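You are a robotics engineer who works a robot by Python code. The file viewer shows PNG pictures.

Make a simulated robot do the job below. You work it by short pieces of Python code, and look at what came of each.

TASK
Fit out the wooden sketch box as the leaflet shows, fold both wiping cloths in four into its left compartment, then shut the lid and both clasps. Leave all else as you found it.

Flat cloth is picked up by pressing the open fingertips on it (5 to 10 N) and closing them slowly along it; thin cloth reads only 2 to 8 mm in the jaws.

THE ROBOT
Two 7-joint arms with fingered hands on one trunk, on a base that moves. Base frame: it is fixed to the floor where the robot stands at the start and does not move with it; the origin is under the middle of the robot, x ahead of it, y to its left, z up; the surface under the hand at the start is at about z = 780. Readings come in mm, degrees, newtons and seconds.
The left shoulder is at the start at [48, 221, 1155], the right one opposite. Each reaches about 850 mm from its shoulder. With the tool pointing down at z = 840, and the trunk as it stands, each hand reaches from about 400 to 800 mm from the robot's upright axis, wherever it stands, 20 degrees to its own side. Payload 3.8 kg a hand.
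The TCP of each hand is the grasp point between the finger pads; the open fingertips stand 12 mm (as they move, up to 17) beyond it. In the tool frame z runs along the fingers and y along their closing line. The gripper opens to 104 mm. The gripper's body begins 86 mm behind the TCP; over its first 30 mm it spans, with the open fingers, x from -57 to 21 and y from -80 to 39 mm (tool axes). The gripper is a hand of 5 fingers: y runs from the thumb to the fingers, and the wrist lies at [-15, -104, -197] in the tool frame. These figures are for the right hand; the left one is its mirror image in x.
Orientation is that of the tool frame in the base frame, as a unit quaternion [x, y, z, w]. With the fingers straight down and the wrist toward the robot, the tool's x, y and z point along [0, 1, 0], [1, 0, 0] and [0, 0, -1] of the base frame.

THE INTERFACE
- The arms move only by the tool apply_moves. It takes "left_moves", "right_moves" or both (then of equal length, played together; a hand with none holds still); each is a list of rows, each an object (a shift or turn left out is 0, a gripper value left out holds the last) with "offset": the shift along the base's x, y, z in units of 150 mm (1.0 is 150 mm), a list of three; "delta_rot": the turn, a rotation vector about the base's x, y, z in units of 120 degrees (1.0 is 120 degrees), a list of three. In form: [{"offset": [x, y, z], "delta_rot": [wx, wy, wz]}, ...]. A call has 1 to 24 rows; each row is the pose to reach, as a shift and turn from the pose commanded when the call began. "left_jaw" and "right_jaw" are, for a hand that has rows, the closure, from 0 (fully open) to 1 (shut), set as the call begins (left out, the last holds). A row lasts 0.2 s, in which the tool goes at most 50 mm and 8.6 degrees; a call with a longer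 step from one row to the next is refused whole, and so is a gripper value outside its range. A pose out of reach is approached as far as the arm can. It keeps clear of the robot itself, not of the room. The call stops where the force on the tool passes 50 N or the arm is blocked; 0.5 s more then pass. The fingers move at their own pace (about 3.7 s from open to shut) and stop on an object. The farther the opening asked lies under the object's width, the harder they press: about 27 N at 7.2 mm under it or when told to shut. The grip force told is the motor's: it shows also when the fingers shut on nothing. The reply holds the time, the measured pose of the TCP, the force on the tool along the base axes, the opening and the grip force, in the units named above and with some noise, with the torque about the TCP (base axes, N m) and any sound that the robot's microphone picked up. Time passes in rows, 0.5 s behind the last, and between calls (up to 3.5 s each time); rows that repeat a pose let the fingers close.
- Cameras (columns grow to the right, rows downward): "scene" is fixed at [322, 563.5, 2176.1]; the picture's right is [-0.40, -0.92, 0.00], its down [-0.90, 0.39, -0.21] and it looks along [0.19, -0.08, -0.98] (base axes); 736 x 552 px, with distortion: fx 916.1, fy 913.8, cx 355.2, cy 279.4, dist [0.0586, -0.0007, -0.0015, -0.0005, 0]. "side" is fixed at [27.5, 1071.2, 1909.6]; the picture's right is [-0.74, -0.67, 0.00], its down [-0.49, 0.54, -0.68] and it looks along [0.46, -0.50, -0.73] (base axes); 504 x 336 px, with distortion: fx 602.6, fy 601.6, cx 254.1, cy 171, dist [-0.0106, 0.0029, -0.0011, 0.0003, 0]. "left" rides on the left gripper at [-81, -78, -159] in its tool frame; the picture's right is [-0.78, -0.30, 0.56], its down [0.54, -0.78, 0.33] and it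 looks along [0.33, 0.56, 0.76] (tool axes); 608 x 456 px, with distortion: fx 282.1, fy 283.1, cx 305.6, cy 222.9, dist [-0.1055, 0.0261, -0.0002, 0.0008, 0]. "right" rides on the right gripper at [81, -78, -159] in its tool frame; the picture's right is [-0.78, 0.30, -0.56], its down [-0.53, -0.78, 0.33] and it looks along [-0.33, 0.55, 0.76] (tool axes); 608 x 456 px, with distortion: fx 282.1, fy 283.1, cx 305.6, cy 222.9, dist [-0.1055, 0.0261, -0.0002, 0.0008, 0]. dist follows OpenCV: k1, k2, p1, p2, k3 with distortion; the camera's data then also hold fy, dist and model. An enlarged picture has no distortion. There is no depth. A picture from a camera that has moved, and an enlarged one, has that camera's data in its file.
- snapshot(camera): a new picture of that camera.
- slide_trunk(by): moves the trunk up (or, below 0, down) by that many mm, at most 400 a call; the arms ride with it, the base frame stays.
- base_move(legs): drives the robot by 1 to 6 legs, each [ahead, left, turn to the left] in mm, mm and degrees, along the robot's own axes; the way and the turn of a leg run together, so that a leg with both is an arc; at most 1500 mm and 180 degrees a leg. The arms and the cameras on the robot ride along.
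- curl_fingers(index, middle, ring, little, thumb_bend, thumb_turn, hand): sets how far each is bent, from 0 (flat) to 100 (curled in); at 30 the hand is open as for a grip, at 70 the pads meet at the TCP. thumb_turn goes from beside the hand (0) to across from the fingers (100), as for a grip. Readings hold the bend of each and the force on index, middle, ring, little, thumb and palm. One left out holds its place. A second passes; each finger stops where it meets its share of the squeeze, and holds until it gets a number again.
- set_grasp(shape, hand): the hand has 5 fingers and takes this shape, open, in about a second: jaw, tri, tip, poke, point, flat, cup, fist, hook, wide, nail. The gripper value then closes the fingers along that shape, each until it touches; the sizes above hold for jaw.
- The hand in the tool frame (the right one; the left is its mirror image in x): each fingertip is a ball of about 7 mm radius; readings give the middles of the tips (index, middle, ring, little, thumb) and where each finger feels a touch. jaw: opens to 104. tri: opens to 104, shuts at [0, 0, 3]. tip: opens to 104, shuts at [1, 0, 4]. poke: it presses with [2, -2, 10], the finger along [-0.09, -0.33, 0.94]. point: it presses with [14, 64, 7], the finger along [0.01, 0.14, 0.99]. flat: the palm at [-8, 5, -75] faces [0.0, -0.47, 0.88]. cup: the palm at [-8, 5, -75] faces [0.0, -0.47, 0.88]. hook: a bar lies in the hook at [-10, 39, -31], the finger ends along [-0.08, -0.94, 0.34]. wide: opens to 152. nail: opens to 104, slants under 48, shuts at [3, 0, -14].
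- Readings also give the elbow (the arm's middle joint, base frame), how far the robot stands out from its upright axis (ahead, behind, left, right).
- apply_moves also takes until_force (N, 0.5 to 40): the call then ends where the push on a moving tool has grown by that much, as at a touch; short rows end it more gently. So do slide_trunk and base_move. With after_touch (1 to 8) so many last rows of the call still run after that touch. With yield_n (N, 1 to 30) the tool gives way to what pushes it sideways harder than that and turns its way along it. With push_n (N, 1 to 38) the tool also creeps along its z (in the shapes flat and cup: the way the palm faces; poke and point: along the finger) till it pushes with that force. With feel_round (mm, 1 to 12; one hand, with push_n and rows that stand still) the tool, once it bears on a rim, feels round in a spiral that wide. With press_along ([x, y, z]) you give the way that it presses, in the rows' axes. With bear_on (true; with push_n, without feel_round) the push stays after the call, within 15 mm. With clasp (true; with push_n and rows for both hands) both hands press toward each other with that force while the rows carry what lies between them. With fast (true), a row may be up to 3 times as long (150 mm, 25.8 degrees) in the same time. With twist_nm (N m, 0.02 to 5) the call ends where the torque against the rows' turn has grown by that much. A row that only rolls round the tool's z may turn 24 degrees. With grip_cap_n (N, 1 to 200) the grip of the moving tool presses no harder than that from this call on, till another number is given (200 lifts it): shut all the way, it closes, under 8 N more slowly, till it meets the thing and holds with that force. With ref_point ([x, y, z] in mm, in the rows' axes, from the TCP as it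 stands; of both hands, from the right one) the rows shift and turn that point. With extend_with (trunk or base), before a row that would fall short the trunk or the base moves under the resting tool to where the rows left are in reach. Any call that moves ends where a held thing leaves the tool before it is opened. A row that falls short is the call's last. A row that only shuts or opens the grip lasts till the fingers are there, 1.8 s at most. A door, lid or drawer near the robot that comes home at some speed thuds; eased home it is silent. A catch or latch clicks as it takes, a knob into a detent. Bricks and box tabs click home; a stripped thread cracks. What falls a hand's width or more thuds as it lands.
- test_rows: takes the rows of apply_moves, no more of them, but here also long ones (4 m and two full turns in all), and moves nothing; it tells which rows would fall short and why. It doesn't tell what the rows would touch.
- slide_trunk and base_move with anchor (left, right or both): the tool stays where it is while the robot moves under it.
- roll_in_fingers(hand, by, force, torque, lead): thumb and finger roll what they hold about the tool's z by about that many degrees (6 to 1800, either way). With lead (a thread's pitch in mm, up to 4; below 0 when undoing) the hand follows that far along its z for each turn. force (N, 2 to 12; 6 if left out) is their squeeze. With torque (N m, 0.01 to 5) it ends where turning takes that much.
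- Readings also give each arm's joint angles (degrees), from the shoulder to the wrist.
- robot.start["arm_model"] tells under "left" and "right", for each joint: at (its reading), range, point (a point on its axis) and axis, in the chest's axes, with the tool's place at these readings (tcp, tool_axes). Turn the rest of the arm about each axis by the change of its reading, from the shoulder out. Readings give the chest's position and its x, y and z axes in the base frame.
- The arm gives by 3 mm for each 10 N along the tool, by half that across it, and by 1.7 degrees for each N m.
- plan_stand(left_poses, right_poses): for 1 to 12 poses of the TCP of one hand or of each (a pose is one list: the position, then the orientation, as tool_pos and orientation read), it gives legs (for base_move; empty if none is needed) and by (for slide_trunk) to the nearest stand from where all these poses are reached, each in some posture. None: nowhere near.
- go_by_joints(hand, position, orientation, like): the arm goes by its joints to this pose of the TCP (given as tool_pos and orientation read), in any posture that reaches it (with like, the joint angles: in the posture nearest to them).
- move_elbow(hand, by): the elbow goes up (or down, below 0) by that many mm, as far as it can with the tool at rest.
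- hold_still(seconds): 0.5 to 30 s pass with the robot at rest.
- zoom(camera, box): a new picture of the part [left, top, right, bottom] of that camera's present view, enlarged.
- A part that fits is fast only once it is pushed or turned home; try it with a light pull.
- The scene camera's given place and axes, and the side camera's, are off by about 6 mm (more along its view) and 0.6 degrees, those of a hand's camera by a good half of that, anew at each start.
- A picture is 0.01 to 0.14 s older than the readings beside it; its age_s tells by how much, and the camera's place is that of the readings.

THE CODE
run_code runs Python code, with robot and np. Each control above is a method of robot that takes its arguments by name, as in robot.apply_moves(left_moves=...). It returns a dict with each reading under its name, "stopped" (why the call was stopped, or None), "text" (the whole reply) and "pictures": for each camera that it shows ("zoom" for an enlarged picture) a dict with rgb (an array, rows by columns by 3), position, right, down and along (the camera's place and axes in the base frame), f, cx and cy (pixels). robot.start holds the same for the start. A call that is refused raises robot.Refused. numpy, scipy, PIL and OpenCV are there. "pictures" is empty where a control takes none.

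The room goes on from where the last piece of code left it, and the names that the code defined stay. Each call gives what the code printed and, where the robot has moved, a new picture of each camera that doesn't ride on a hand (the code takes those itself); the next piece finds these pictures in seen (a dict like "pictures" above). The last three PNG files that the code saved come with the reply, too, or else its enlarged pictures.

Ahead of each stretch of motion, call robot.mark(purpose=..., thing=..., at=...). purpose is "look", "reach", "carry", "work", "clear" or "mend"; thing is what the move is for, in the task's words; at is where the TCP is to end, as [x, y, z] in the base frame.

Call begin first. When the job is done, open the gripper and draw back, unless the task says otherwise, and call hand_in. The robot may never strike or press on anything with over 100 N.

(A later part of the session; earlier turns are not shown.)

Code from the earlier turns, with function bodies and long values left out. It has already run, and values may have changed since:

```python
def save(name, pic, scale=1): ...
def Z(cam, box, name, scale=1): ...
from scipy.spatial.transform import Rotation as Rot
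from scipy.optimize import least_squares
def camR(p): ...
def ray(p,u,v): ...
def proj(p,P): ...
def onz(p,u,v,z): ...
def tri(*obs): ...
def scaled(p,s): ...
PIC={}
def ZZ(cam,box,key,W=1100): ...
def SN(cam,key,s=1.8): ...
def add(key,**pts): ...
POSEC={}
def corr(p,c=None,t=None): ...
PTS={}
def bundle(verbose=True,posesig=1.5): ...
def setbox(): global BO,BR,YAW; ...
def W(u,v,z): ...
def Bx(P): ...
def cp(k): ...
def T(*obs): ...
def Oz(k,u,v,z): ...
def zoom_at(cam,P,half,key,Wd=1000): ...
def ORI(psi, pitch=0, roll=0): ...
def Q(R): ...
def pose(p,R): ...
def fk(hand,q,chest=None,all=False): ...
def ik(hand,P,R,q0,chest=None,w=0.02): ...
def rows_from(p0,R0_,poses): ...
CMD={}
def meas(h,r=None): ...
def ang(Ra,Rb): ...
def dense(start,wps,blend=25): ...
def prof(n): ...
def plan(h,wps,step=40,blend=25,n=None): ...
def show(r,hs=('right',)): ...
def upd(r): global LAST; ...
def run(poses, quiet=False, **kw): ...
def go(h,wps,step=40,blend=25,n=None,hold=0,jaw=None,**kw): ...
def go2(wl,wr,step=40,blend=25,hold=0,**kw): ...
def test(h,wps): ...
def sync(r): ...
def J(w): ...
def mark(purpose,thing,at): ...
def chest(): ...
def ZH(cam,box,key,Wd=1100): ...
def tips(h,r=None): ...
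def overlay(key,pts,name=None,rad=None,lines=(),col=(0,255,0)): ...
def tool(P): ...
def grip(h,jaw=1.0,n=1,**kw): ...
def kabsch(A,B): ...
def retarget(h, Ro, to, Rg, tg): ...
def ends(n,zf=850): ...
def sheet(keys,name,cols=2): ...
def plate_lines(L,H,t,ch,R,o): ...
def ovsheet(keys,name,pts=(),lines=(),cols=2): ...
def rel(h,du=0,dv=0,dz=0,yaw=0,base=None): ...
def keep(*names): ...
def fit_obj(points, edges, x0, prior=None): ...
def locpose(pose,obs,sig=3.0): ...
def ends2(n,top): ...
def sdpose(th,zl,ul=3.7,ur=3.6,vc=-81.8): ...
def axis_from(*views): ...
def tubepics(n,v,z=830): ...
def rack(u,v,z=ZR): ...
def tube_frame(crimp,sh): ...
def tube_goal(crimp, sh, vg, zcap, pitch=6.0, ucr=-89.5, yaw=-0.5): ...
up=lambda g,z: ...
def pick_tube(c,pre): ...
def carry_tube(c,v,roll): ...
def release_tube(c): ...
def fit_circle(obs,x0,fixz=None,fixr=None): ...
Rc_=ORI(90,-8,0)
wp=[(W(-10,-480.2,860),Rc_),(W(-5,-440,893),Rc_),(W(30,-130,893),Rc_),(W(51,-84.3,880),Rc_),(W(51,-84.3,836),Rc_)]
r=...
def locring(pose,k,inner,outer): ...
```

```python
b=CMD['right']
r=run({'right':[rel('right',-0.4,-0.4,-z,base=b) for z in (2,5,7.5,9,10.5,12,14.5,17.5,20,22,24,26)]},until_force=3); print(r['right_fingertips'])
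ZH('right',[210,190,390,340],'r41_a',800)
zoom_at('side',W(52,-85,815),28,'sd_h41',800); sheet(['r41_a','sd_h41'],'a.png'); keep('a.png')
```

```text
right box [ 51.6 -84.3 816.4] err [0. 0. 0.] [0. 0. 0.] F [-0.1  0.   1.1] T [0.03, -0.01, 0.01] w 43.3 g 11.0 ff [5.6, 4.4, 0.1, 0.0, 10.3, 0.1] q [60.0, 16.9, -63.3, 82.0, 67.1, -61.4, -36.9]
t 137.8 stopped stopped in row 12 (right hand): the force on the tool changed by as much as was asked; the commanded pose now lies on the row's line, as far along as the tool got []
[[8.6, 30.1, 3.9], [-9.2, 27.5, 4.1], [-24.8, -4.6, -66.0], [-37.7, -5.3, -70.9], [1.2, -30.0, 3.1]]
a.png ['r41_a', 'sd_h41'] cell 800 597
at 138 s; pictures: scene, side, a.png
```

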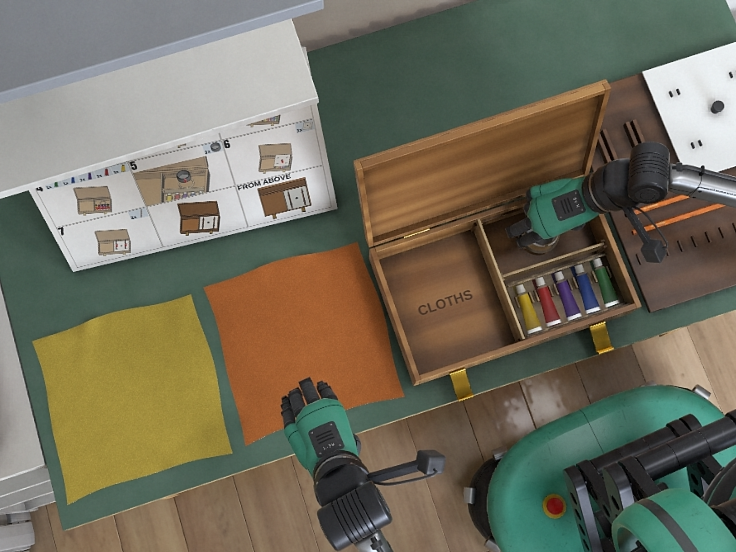

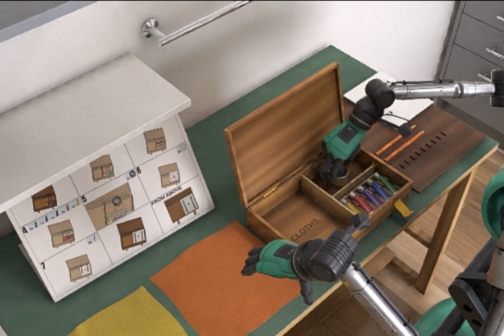

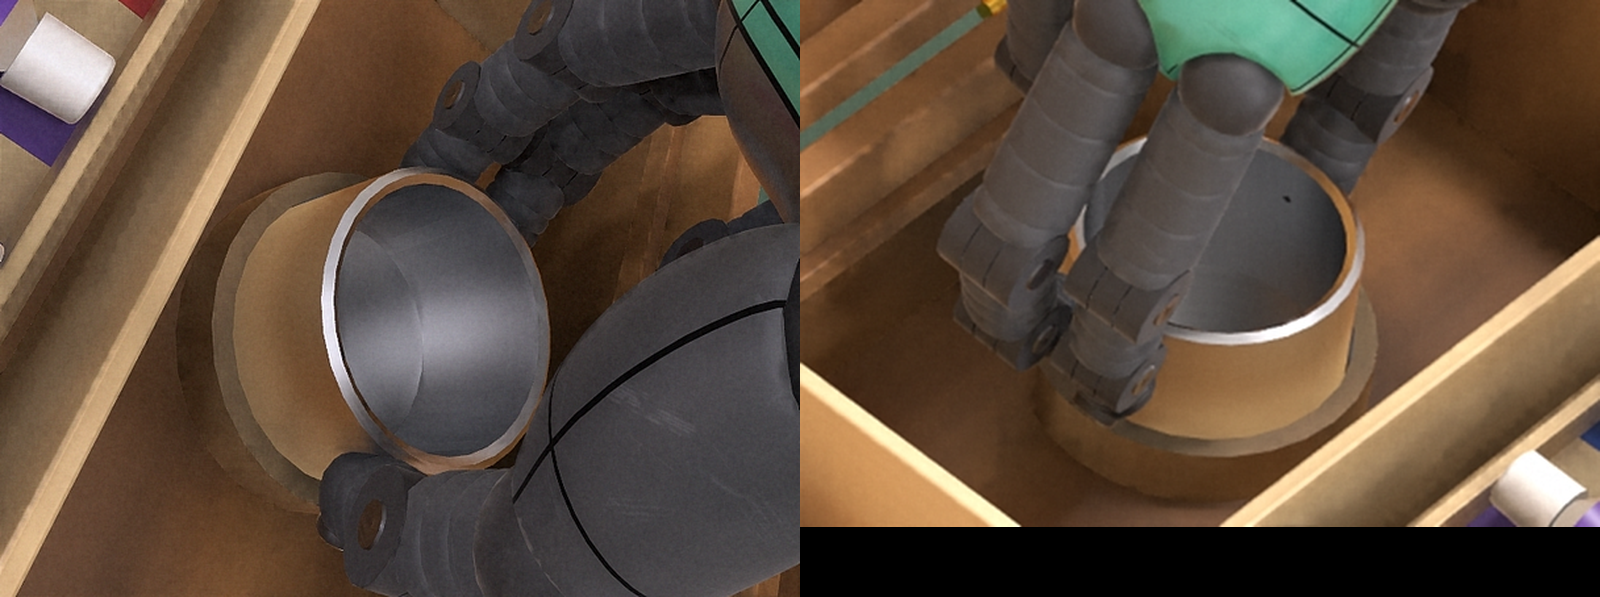

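```python
for n in ['plFL','plBL','plFR','plBR','knob','c1','c2','c3','c4','c5','c6','c7','c8','pe1','pe2','pen1','pen2']:
    if n in PTS: print(n,Bx(PTS[n]))
mark('clear','cup',W(35,-100,885))
r=grip('right',J(64))
r=go('right',[rel('right',0,0,28),(W(25,-130,890),ORI(90,-5,0))],step=30,blend=12)
kn=Bx(PTS['knob'])
mark('reach','palette',W(kn[0],kn[1],817))
r=robot.set_grasp(shape='tip',hand='right'); upd(r)
Rp=ORI(89.2)
wp=[(W(40,-300,885),Rp),(W(kn[0]-8,kn[1]+6,862),Rp),(W(kn[0],kn[1]+1,850),Rp),(W(kn[0],kn[1]+1,826),Rp)]
test('right',wp)
r=go('right',wp,step=36,blend=14,jaw=J(30),hold=1); print(r['right_fingertips'])
ZH('right',[220,200,380,330],'r42_a',900)
zoom_at('side',W(kn[0],kn[1],825),20,'sd_h42',900)
overlay('r42_a',[PTS['knob'],PTS['c1'],PTS['c2'],PTS['c7'],PTS['c8']]+list(tips('right')[[0,4]]))
```

```text
plFL [  55.5 -330.2  805. ]
plBL [ 246.9 -333.3  805.3]
plFR [  53.2 -496.4  805.3]
knob [ 149.6 -414.5  820.3]
c1 [ 105.6 -357.7  808.9]
c2 [ 105.4 -369.8  808.9]
c3 [ 195.7 -358.9  808.9]
c4 [ 195.5 -371.2  808.7]
c5 [ 194.1 -458.7  808.9]
c6 [ 194.  -471.   808.8]
c7 [ 104.4 -457.6  808.9]
c8 [ 103.8 -469.7  809. ]
pe1 [  37.8 -223.2  794.6]
pe2 [   7.5 -222.8  794.9]
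pen1 [  35.1 -394.7  794.7]
pen2 [   5.1 -394.5  793.6]
right box [ 51.5 -84.8 816. ] err [-0.1 -0.5 -0.4] [0. 0. 0.] F [ 0.   0.  -0.3] T [0.03, 0.0, 0.01] w 63.6 g 0.0 ff [0.0, 0.0, 0.0, 0.0, 0.0, 0.0] q [59.9, 17.0, -63.3, 82.1, 67.0, -61.4, -36.9]
t 139.3 stopped None []
[[9.3, 38.1, 3.6], [-8.8, 39.3, 4.6], [-25.3, -7.6, -56.1], [-36.2, -8.2, -61.2], [0.2, -40.3, 3.3]]
right box [  24.5 -130.7  890. ] err [-0.6 -0.7  0. ] [ 0.2 -0.1  0. ] F [0. 0. 0.] T [0.01, 0.01, 0.0] w 63.6 g 0.0 ff [0.0, 0.0, 0.0, 0.1, 0.0, 0.0] q [61.7, 26.3, -57.7, 96.9, 73.0, -71.1, -30.5]
t 140.7 stopped None []
every row is in reach
right fingertips at the last pose, as now bent (base frame): [[629.0, -106.0, 824.0], [633.0, -170.0, 870.0], [649.0, -175.0, 882.0], [659.0, -177.0, 888.0], [619.0, -224.0, 824.0]]
right box [ 149.3 -414.3  825.6] err [-0.3 -0.7 -0.4] [ 0.1  0.1 -0.1] F [0.2 0.  0.1] T [-0.02, 0.0, 0.0] w 28.5 g 0.0 ff [0.0, 0.1, 0.0, 0.0, 0.0, 0.0] q [63.1, 37.2, -45.9, 54.4, 92.6, -83.1, -80.1]
t 144.6 stopped None []
[[0.0, 22.8, 4.1], [-8.8, -3.5, -47.0], [-24.5, -7.3, -55.3], [-36.6, -8.6, -61.9], [0.4, -22.7, 2.9]]
at 145 s; pictures: scene, side, sd_h42.png, r42_a.png
```

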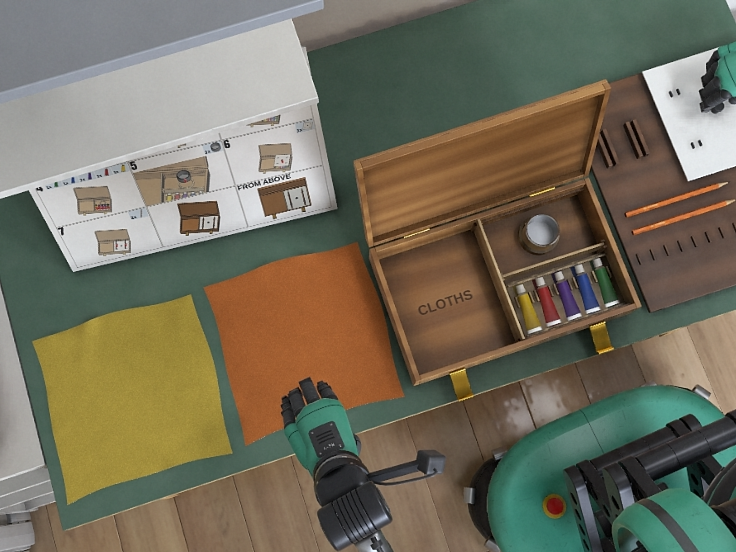

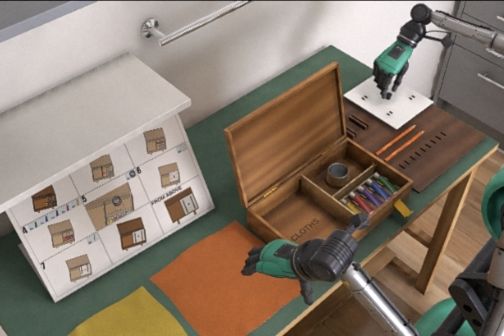

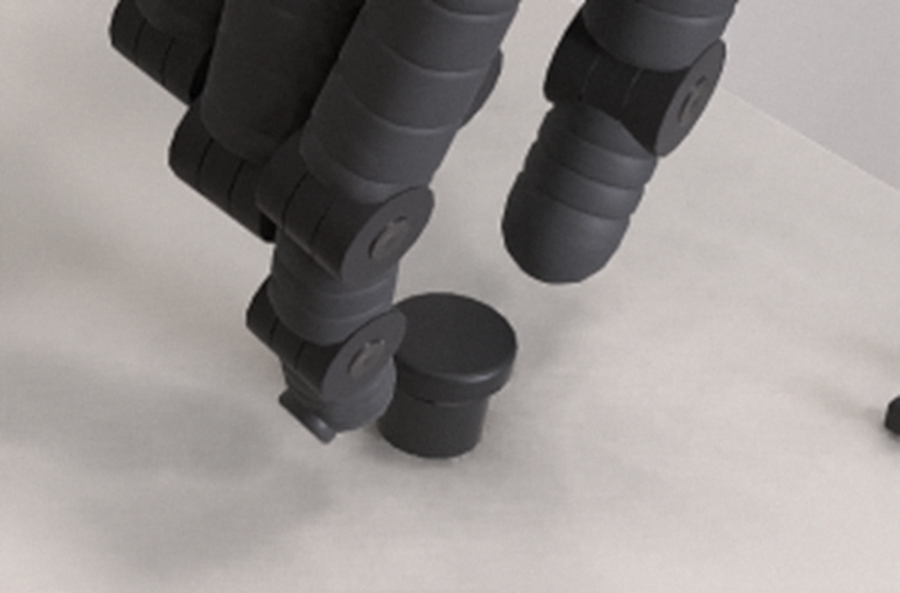

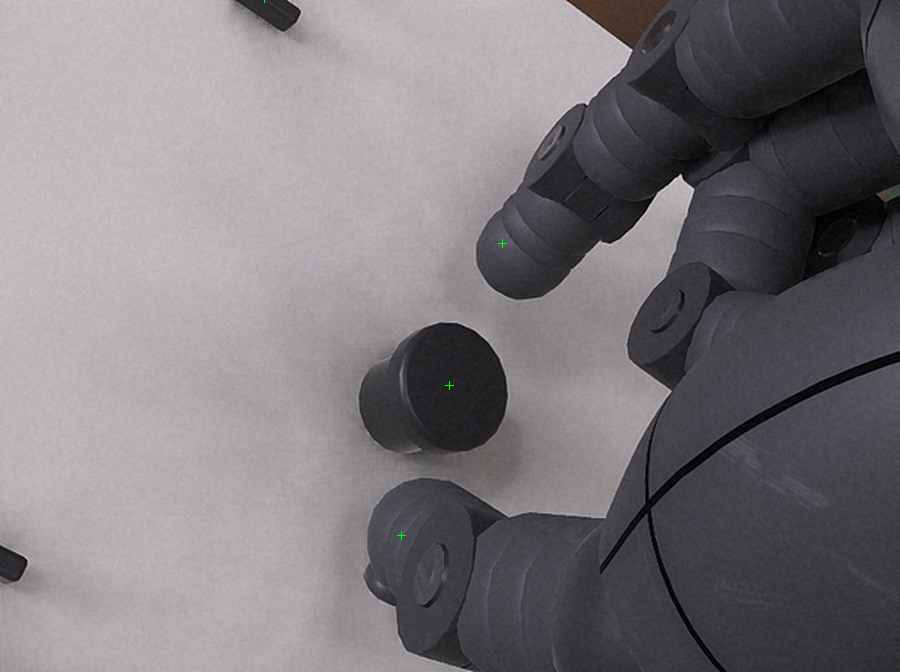

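```python
r=run({'right':[(W(150.7,-413.6,z),Rp) for z in (822,818,816.3)]},right_jaw=J(24))
r=grip('right',1.0,n=2,grip_cap_n=13); print(r.get('right_touch'))
ZH('right',[220,200,380,330],'r43_a',900)
zoom_at('side',W(150,-414,815),42,'sd_h43',1000)
overlay('sd_h43',[PTS[n] for n in ['plFL','plBL','plFR','knob']])
```

```text
right box [ 150.8 -414.   816.1] err [ 0.1 -0.4 -0.2] [ 0.1 -0.  -0.1] F [ 0.1  0.2 -0.2] T [-0.01, 0.0, 0.0] w 23.4 g 0.1 ff [0.1, 0.0, 0.0, 0.0, 0.1, 0.1] q [62.8, 36.3, -46.0, 52.7, 92.2, -82.5, -81.3]
t 145.7 stopped None []
right box [ 150.7 -414.   816.1] err [-0.  -0.4 -0.2] [ 0.1 -0.  -0.1] F [ 0.   0.3 -0.2] T [-0.01, 0.01, -0.01] w 12.5 g 13.1 ff [17.1, 0.1, 0.0, 0.1, 12.2, 0.1] q [62.8, 36.3, -46.0, 52.6, 92.3, -82.5, -81.3]
t 147.2 stopped None []
[[0.9, 11.6, 3.6], [-8.5, -3.2, -54.3], [-25.7, -6.6, -62.4], [-35.6, -8.6, -68.3], [0.0, -14.3, 3.4]]
[[2.1, 9.1, 3.9], None, None, None, [0.6, -9.6, 1.9]]
at 147 s; pictures: scene, side, r43_a.png, sd_h43.png
```

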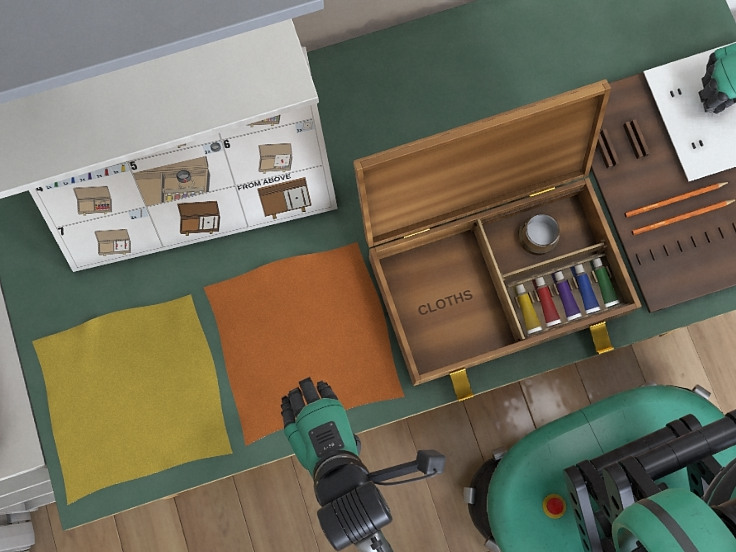

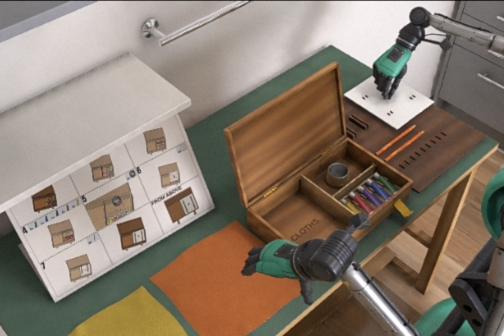

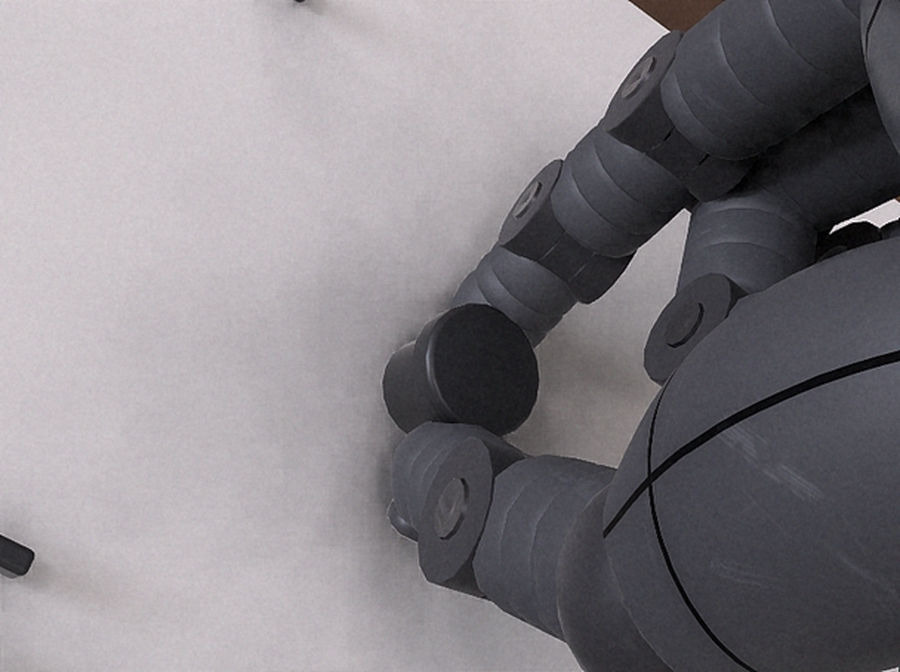

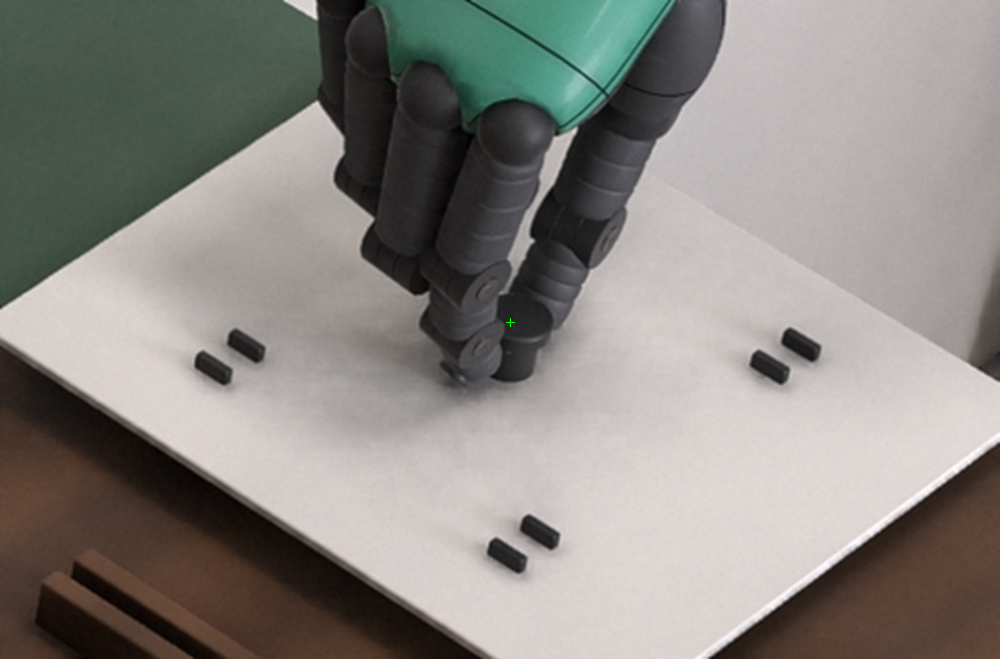

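```python
mark('carry','palette',W(-2.2,-82,842))
r=go('right',[(W(150.7,-413.6,845),Rp),(W(120,-405,880),Rp),(W(-15,-330,885),Rp)],step=26,blend=14); print(r['right_fingertips'],r.get('right_touch'))
zoom_at('side',W(-15,-330,875),55,'sd_h44',1000)
PL=[(95.85,83.1),(95.85,-83.1),(-95.85,-83.1),(-95.85,83.1)]
def pl_lines(R,o,th=3):
    ls=[]
    for z in(0,-th):
        P=[W(*(R@np.array([a,b,z])+o)) for a,b in PL]; ls+=[(P[i],P[(i+1)%4]) for i in range(4)]
    return ls
overlay('sd_h44',[],lines=pl_lines(Rot.from_euler('z',-0.85,degrees=True).as_matrix(),np.array([-15.7,-331.5,874]))[:4])
```

```text
right box [ -15.6 -329.8  885.1] err [-0.6  0.2  0.1] [-0.  -0.1 -0.2] F [ 0.   0.1 -0.7] T [-0.02, 0.0, -0.01] w 12.5 g 12.9 ff [15.0, 0.1, 0.1, 0.1, 12.2, 0.0] q [47.3, 60.1, -44.2, 112.4, 94.7, -71.2, -45.7]
t 149.9 stopped None []
[[0.9, 11.6, 3.6], [-8.5, -2.3, -59.7], [-24.1, -4.8, -66.1], [-36.8, -6.0, -70.3], [0.0, -14.3, 3.4]] [[2.1, 9.1, 4.5], None, None, None, [1.7, -10.7, 2.0]]
at 150 s; pictures: scene, side, sd_h44.png
```

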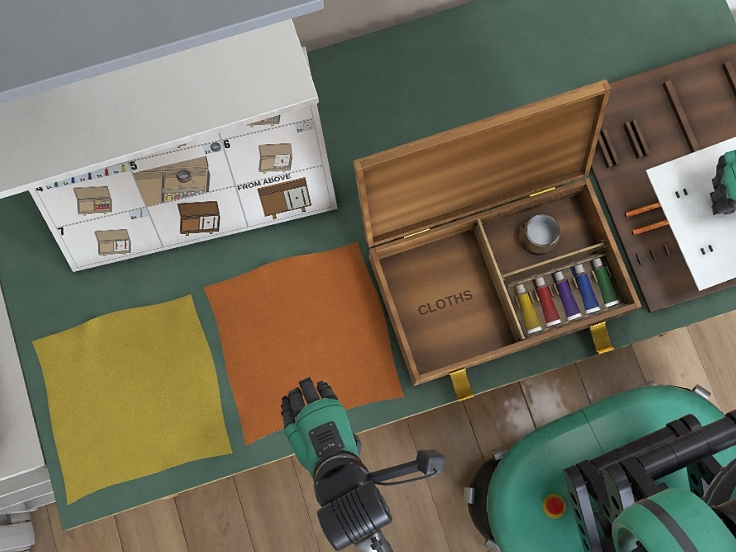

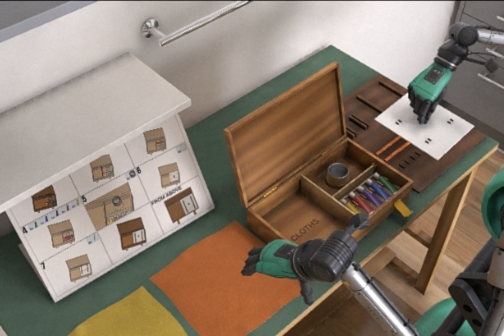

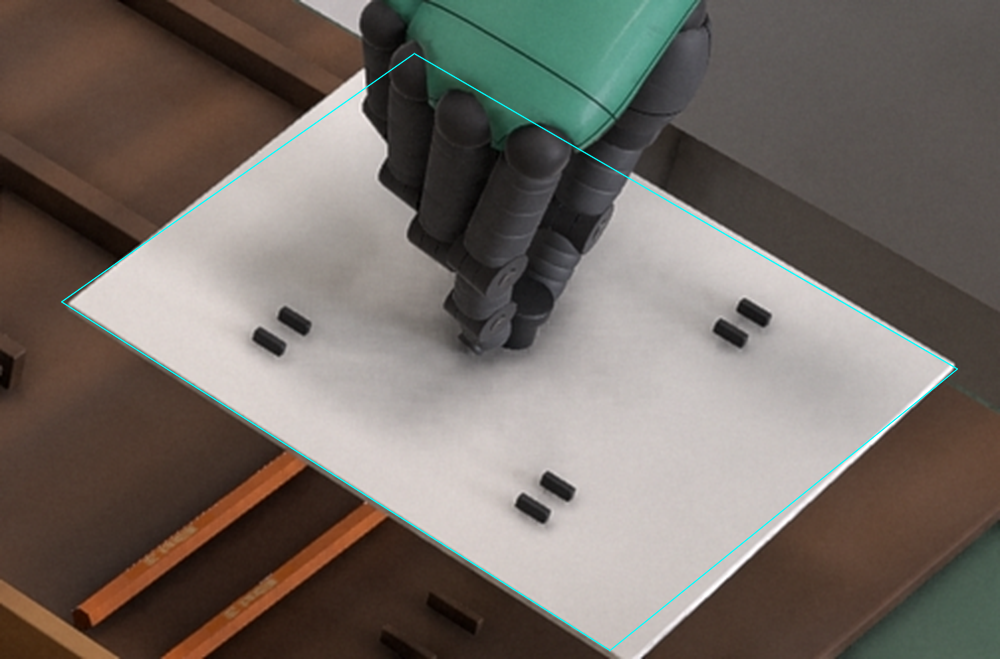

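```python
r=go('right',[(W(-15,-120,885),ORI(89.5)),(W(-6,-81,880),ORI(89.5)),(W(-5,-81,870),ORI(89.5))],step=28,blend=14,hold=1); print(r['right_fingertips'],r.get('right_touch'))
zoom_at('side',W(-2,-82,855),56,'sd_h45',1300)
zoom_at('scene',W(-2,-82,855),100,'sc_h45',1300)
q=SN('right','r45_full'); q['pose']='r45'
```

```text
right box [ -5.3 -80.7 869.8] err [-0.3  0.3 -0.2] [-0.1  0.   0. ] F [ 0.2  0.1 -0.8] T [0.0, 0.01, 0.01] w 12.1 g 13.5 ff [14.6, 0.0, 0.0, 0.0, 12.7, 0.1] q [61.5, 19.0, -61.5, 93.1, 71.0, -70.5, -24.6]
t 152.8 stopped None []
[[0.9, 11.6, 3.6], [-8.5, -2.3, -59.7], [-24.6, -3.5, -65.3], [-36.8, -6.0, -70.3], [1.4, -14.1, 2.9]] [[2.9, 8.5, 2.5], None, None, None, [1.5, -10.1, 1.5]]
at 153 s; pictures: scene, side, sd_h45.png, sc_h45.png, r45_full.png
```

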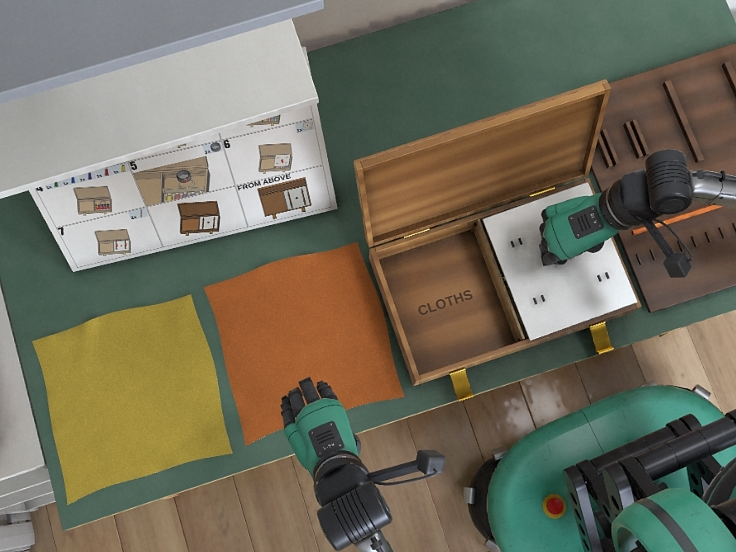

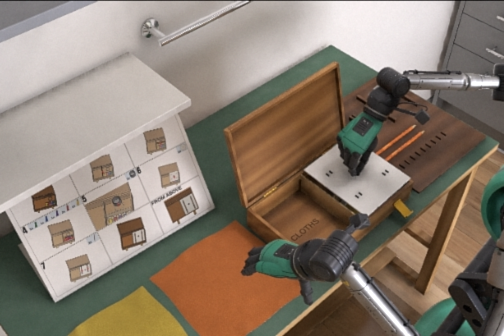

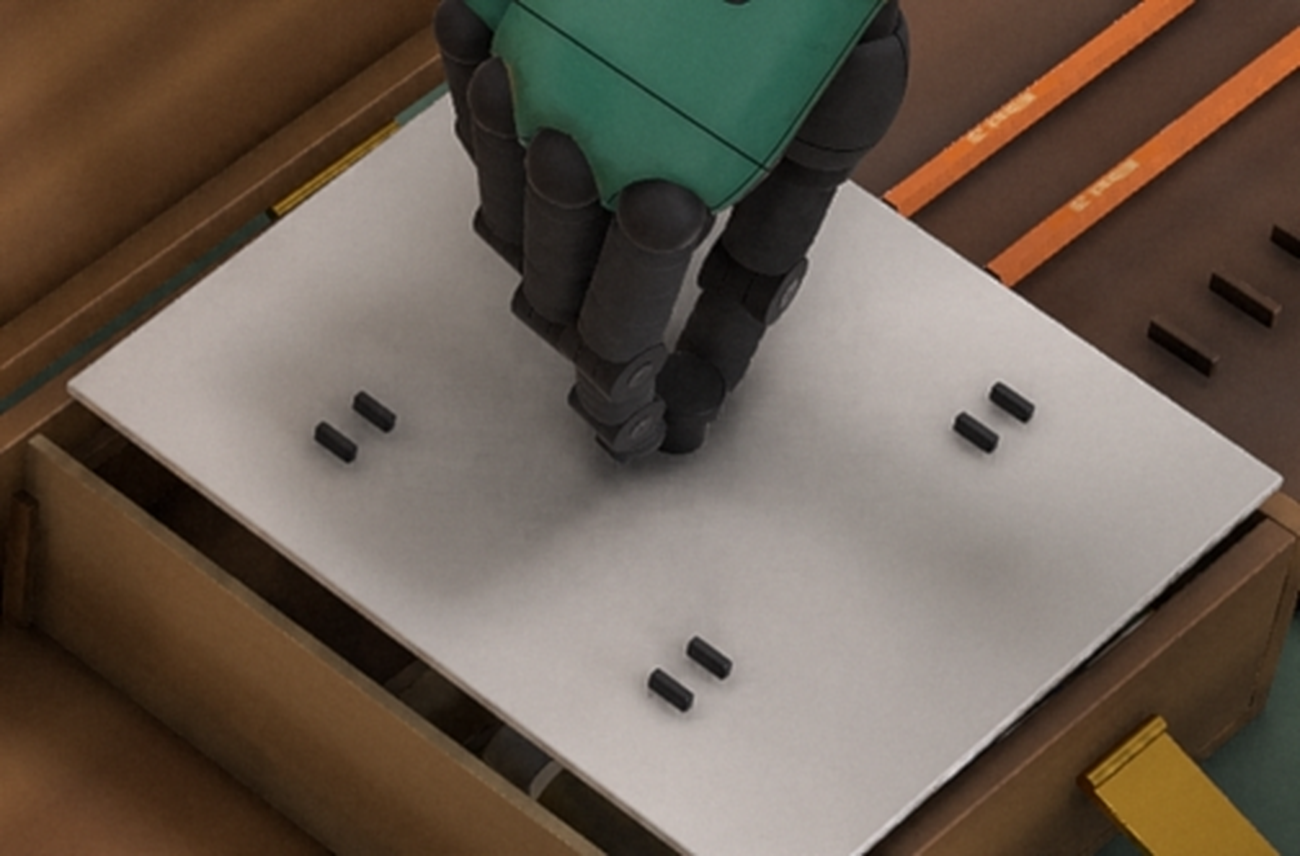

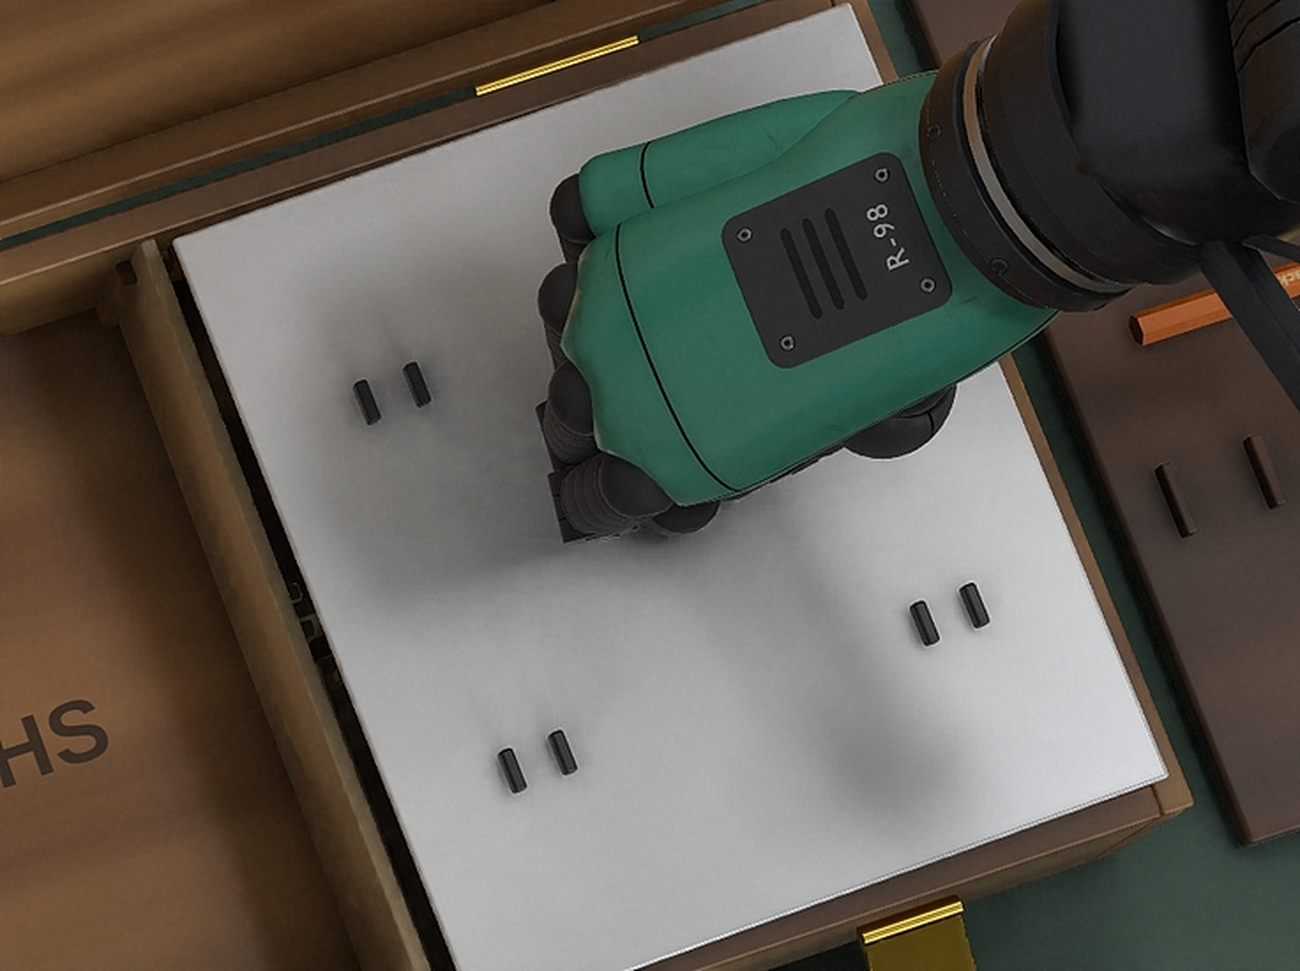

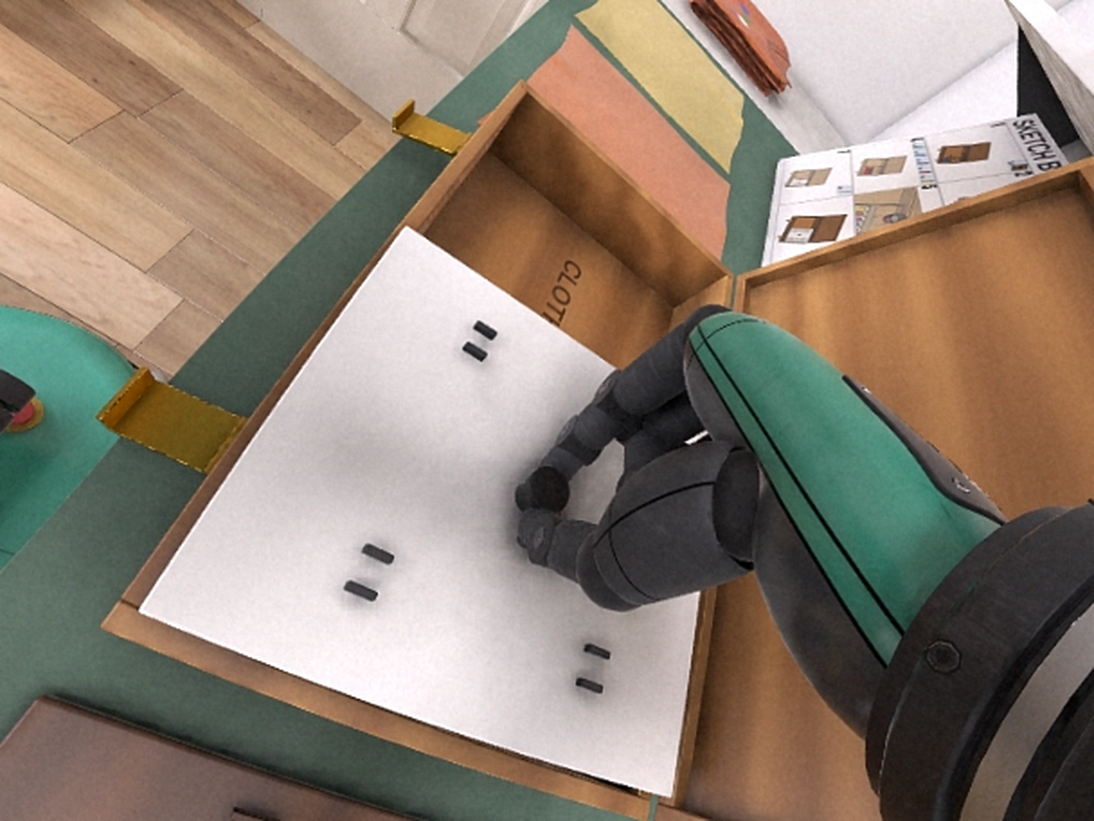

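```python
BLc,BRc,FRc,FLc=[(95.85,83.1,0),(95.85,-83.1,0),(-95.85,-83.1,0),(-95.85,83.1,0)]
print(CMD['right'][0],Bx(CMD['right'][0]))
pts=[('sc_h45',(174,239),BLc),('sc_h45',(849,4),BRc),('sc_h45',(1167,775),FRc),
     ('sd_h45',(67,384),BLc),('sd_h45',(1282,480),FRc)]
edges=[('sc_h45',[(457,968)],BLc,FLc),('sc_h45',[(640,968)],FLc,FRc)]
R1,o1=fit_obj(pts,edges,[-5,-81,858.5,0,0,0])
pts2=pts+[('r45_full',(407,226),FLc),('r45_full',(139,611),FRc),('r45_full',(675,795),BRc)]
R2,o2=fit_obj(pts2,edges,[-5,-81,858.5,0,0,0])
for k in ['sc_h45','sd_h45','r45_full']:
    overlay(k,[],k+'_o.png',lines=pl_lines(R2,o2))
keep('sc_h45_o.png','sd_h45_o.png','r45_full_o.png')
```

```text
[498.  179.6 870. ] [ -5. -81. 870.]
fit t [ -6.3 -81.7 859. ] rot [-0.85, -2.7, 0.79] res [-0.2 -0.1 -0.   0.3  0.   0.1 -0.5  0.2 -0.1  0.1  0.1 -0.   0.1  0.   0.  -0.3 -0.2]
fit t [ -6.6 -81.2 860.2] rot [-0.98, -2.92, 0.85] res [-0.2  0.2 -0.1  0.5  0.   0.1 -0.6  0.3 -0.1  0.4 -0.   0.2  0.2 -0.2  0.3 -0.3 -0.2 -0.1  0.2  0.2 -0.  -0.2 -0.4 -0.2  0.   0.1]
at 153 s; pictures: sc_h45_o.png, sd_h45_o.png, r45_full_o.png
```

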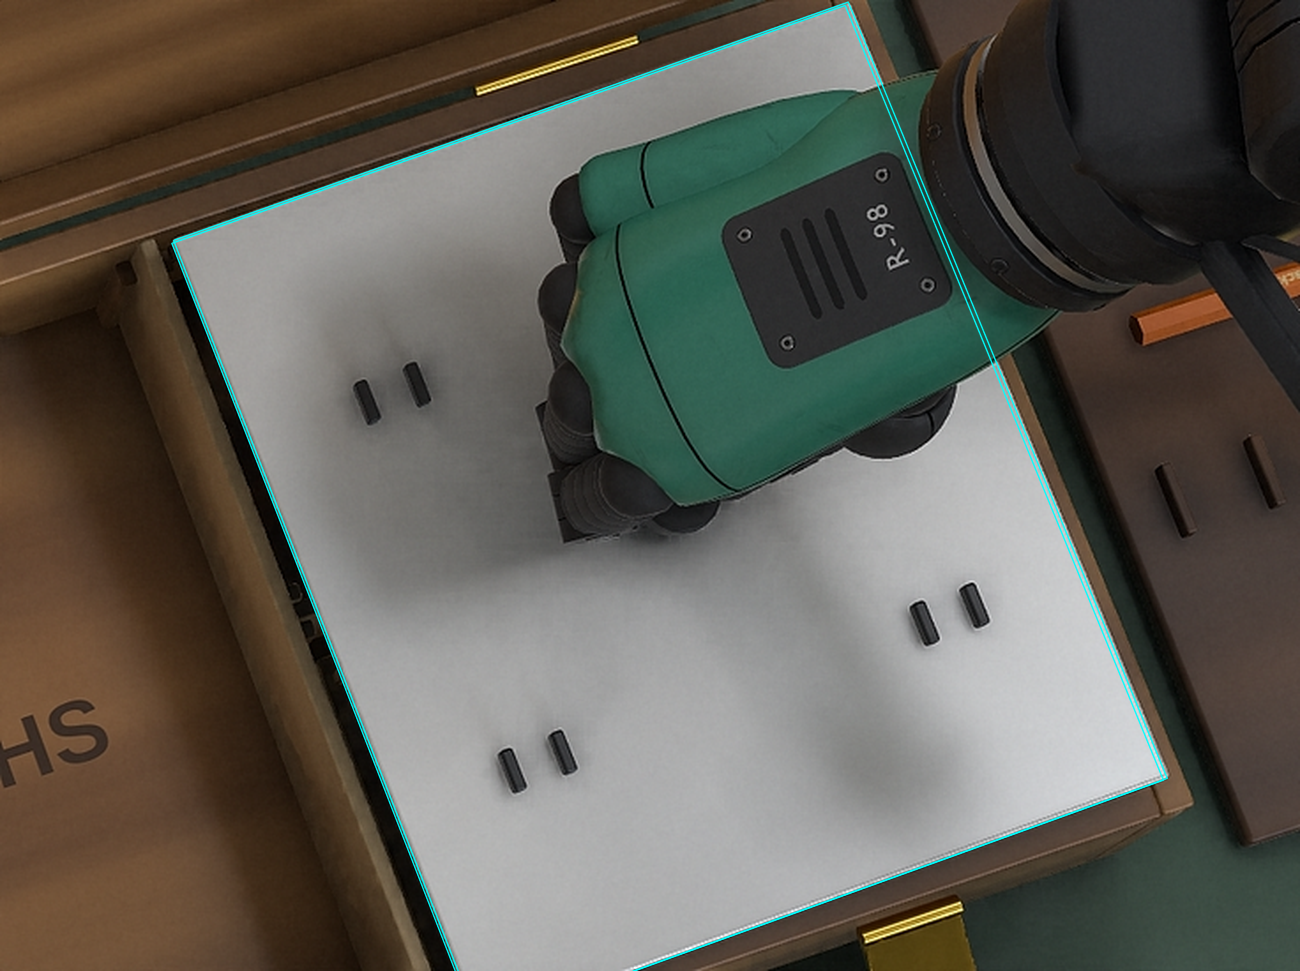

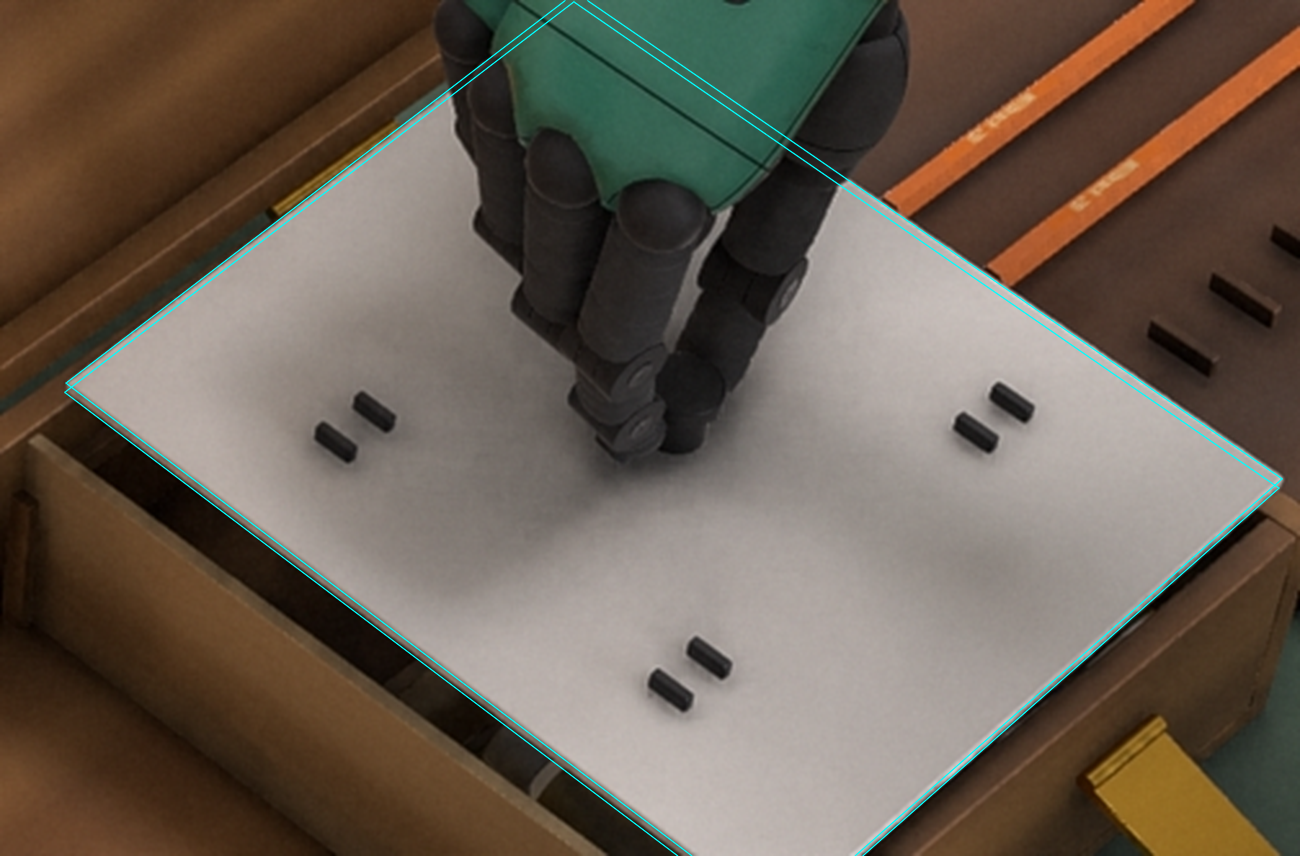

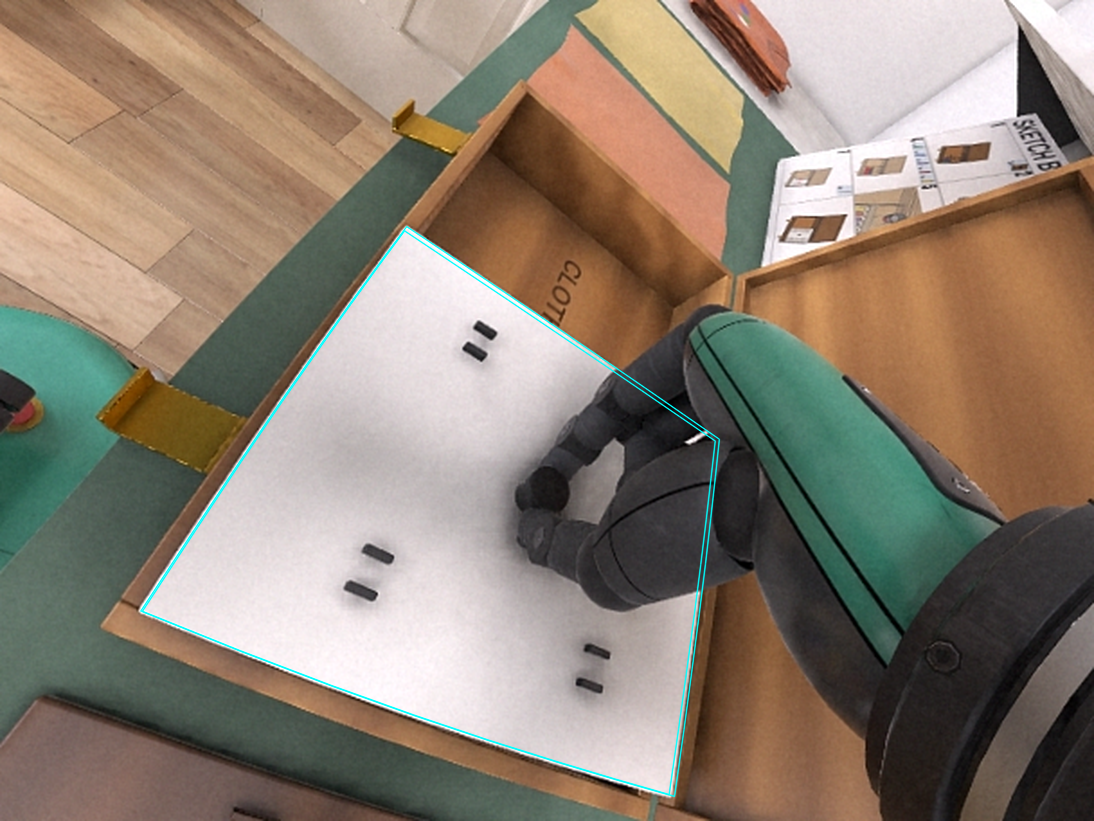

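```python
Rp=Rot.from_rotvec(np.radians([-0.9,-2.8,0.82])).as_matrix(); op=np.array([-6.45,-81.45,859.6])
Rg=Rot.from_euler('z',-0.4,degrees=True).as_matrix()
g1=retarget('right',Rp,op,Rg,np.array([-2.2,-82,850.5]))
print(Bx(g1[0]))
mark('carry','palette',g1[0]-np.array([0,0,19]))
r=go('right',[g1],step=6,n=3,until_force=3)
zoom_at('scene',W(-2,-82,848),100,'sc_h46',1300); zoom_at('side',W(-2,-82,848),62,'sd_h46',1300); SN('right','r46_full'); PIC['r46_full']['pose']='r46'
def open_lines(z=843.8,c=(-2.2,-82),yaw=-0.4,hu=97.35,hv=84.7):
    R=Rot.from_euler('z',yaw,degrees=True).as_matrix()
    P=[W(*(R@np.array([a*hu,b*hv,0])+np.array([c[0],c[1],z]))) for a,b in[(1,1),(1,-1),(-1,-1),(-1,1)]]
    return [(P[i],P[(i+1)%4]) for i in range(4)]
keep('sc_h46.png','sd_h46.png','r46_full.png')
```

```text
[ -0.2 -81.8 860.8]
right box [ -0.6 -82.4 860. ] err [-0.4 -0.7 -0.8] [-0.1  0.1  0. ] F [ 0.1  0.2 -0.8] T [-0.02, 0.01, 0.0] w 12.1 g 12.4 ff [14.6, 0.0, 0.1, 0.0, 12.7, 0.1] q [60.6, 18.6, -60.7, 90.1, 73.0, -70.0, -26.0]
t 153.8 stopped None []
at 154 s; pictures: scene, side, sc_h46.png, sd_h46.png, r46_full.png
```

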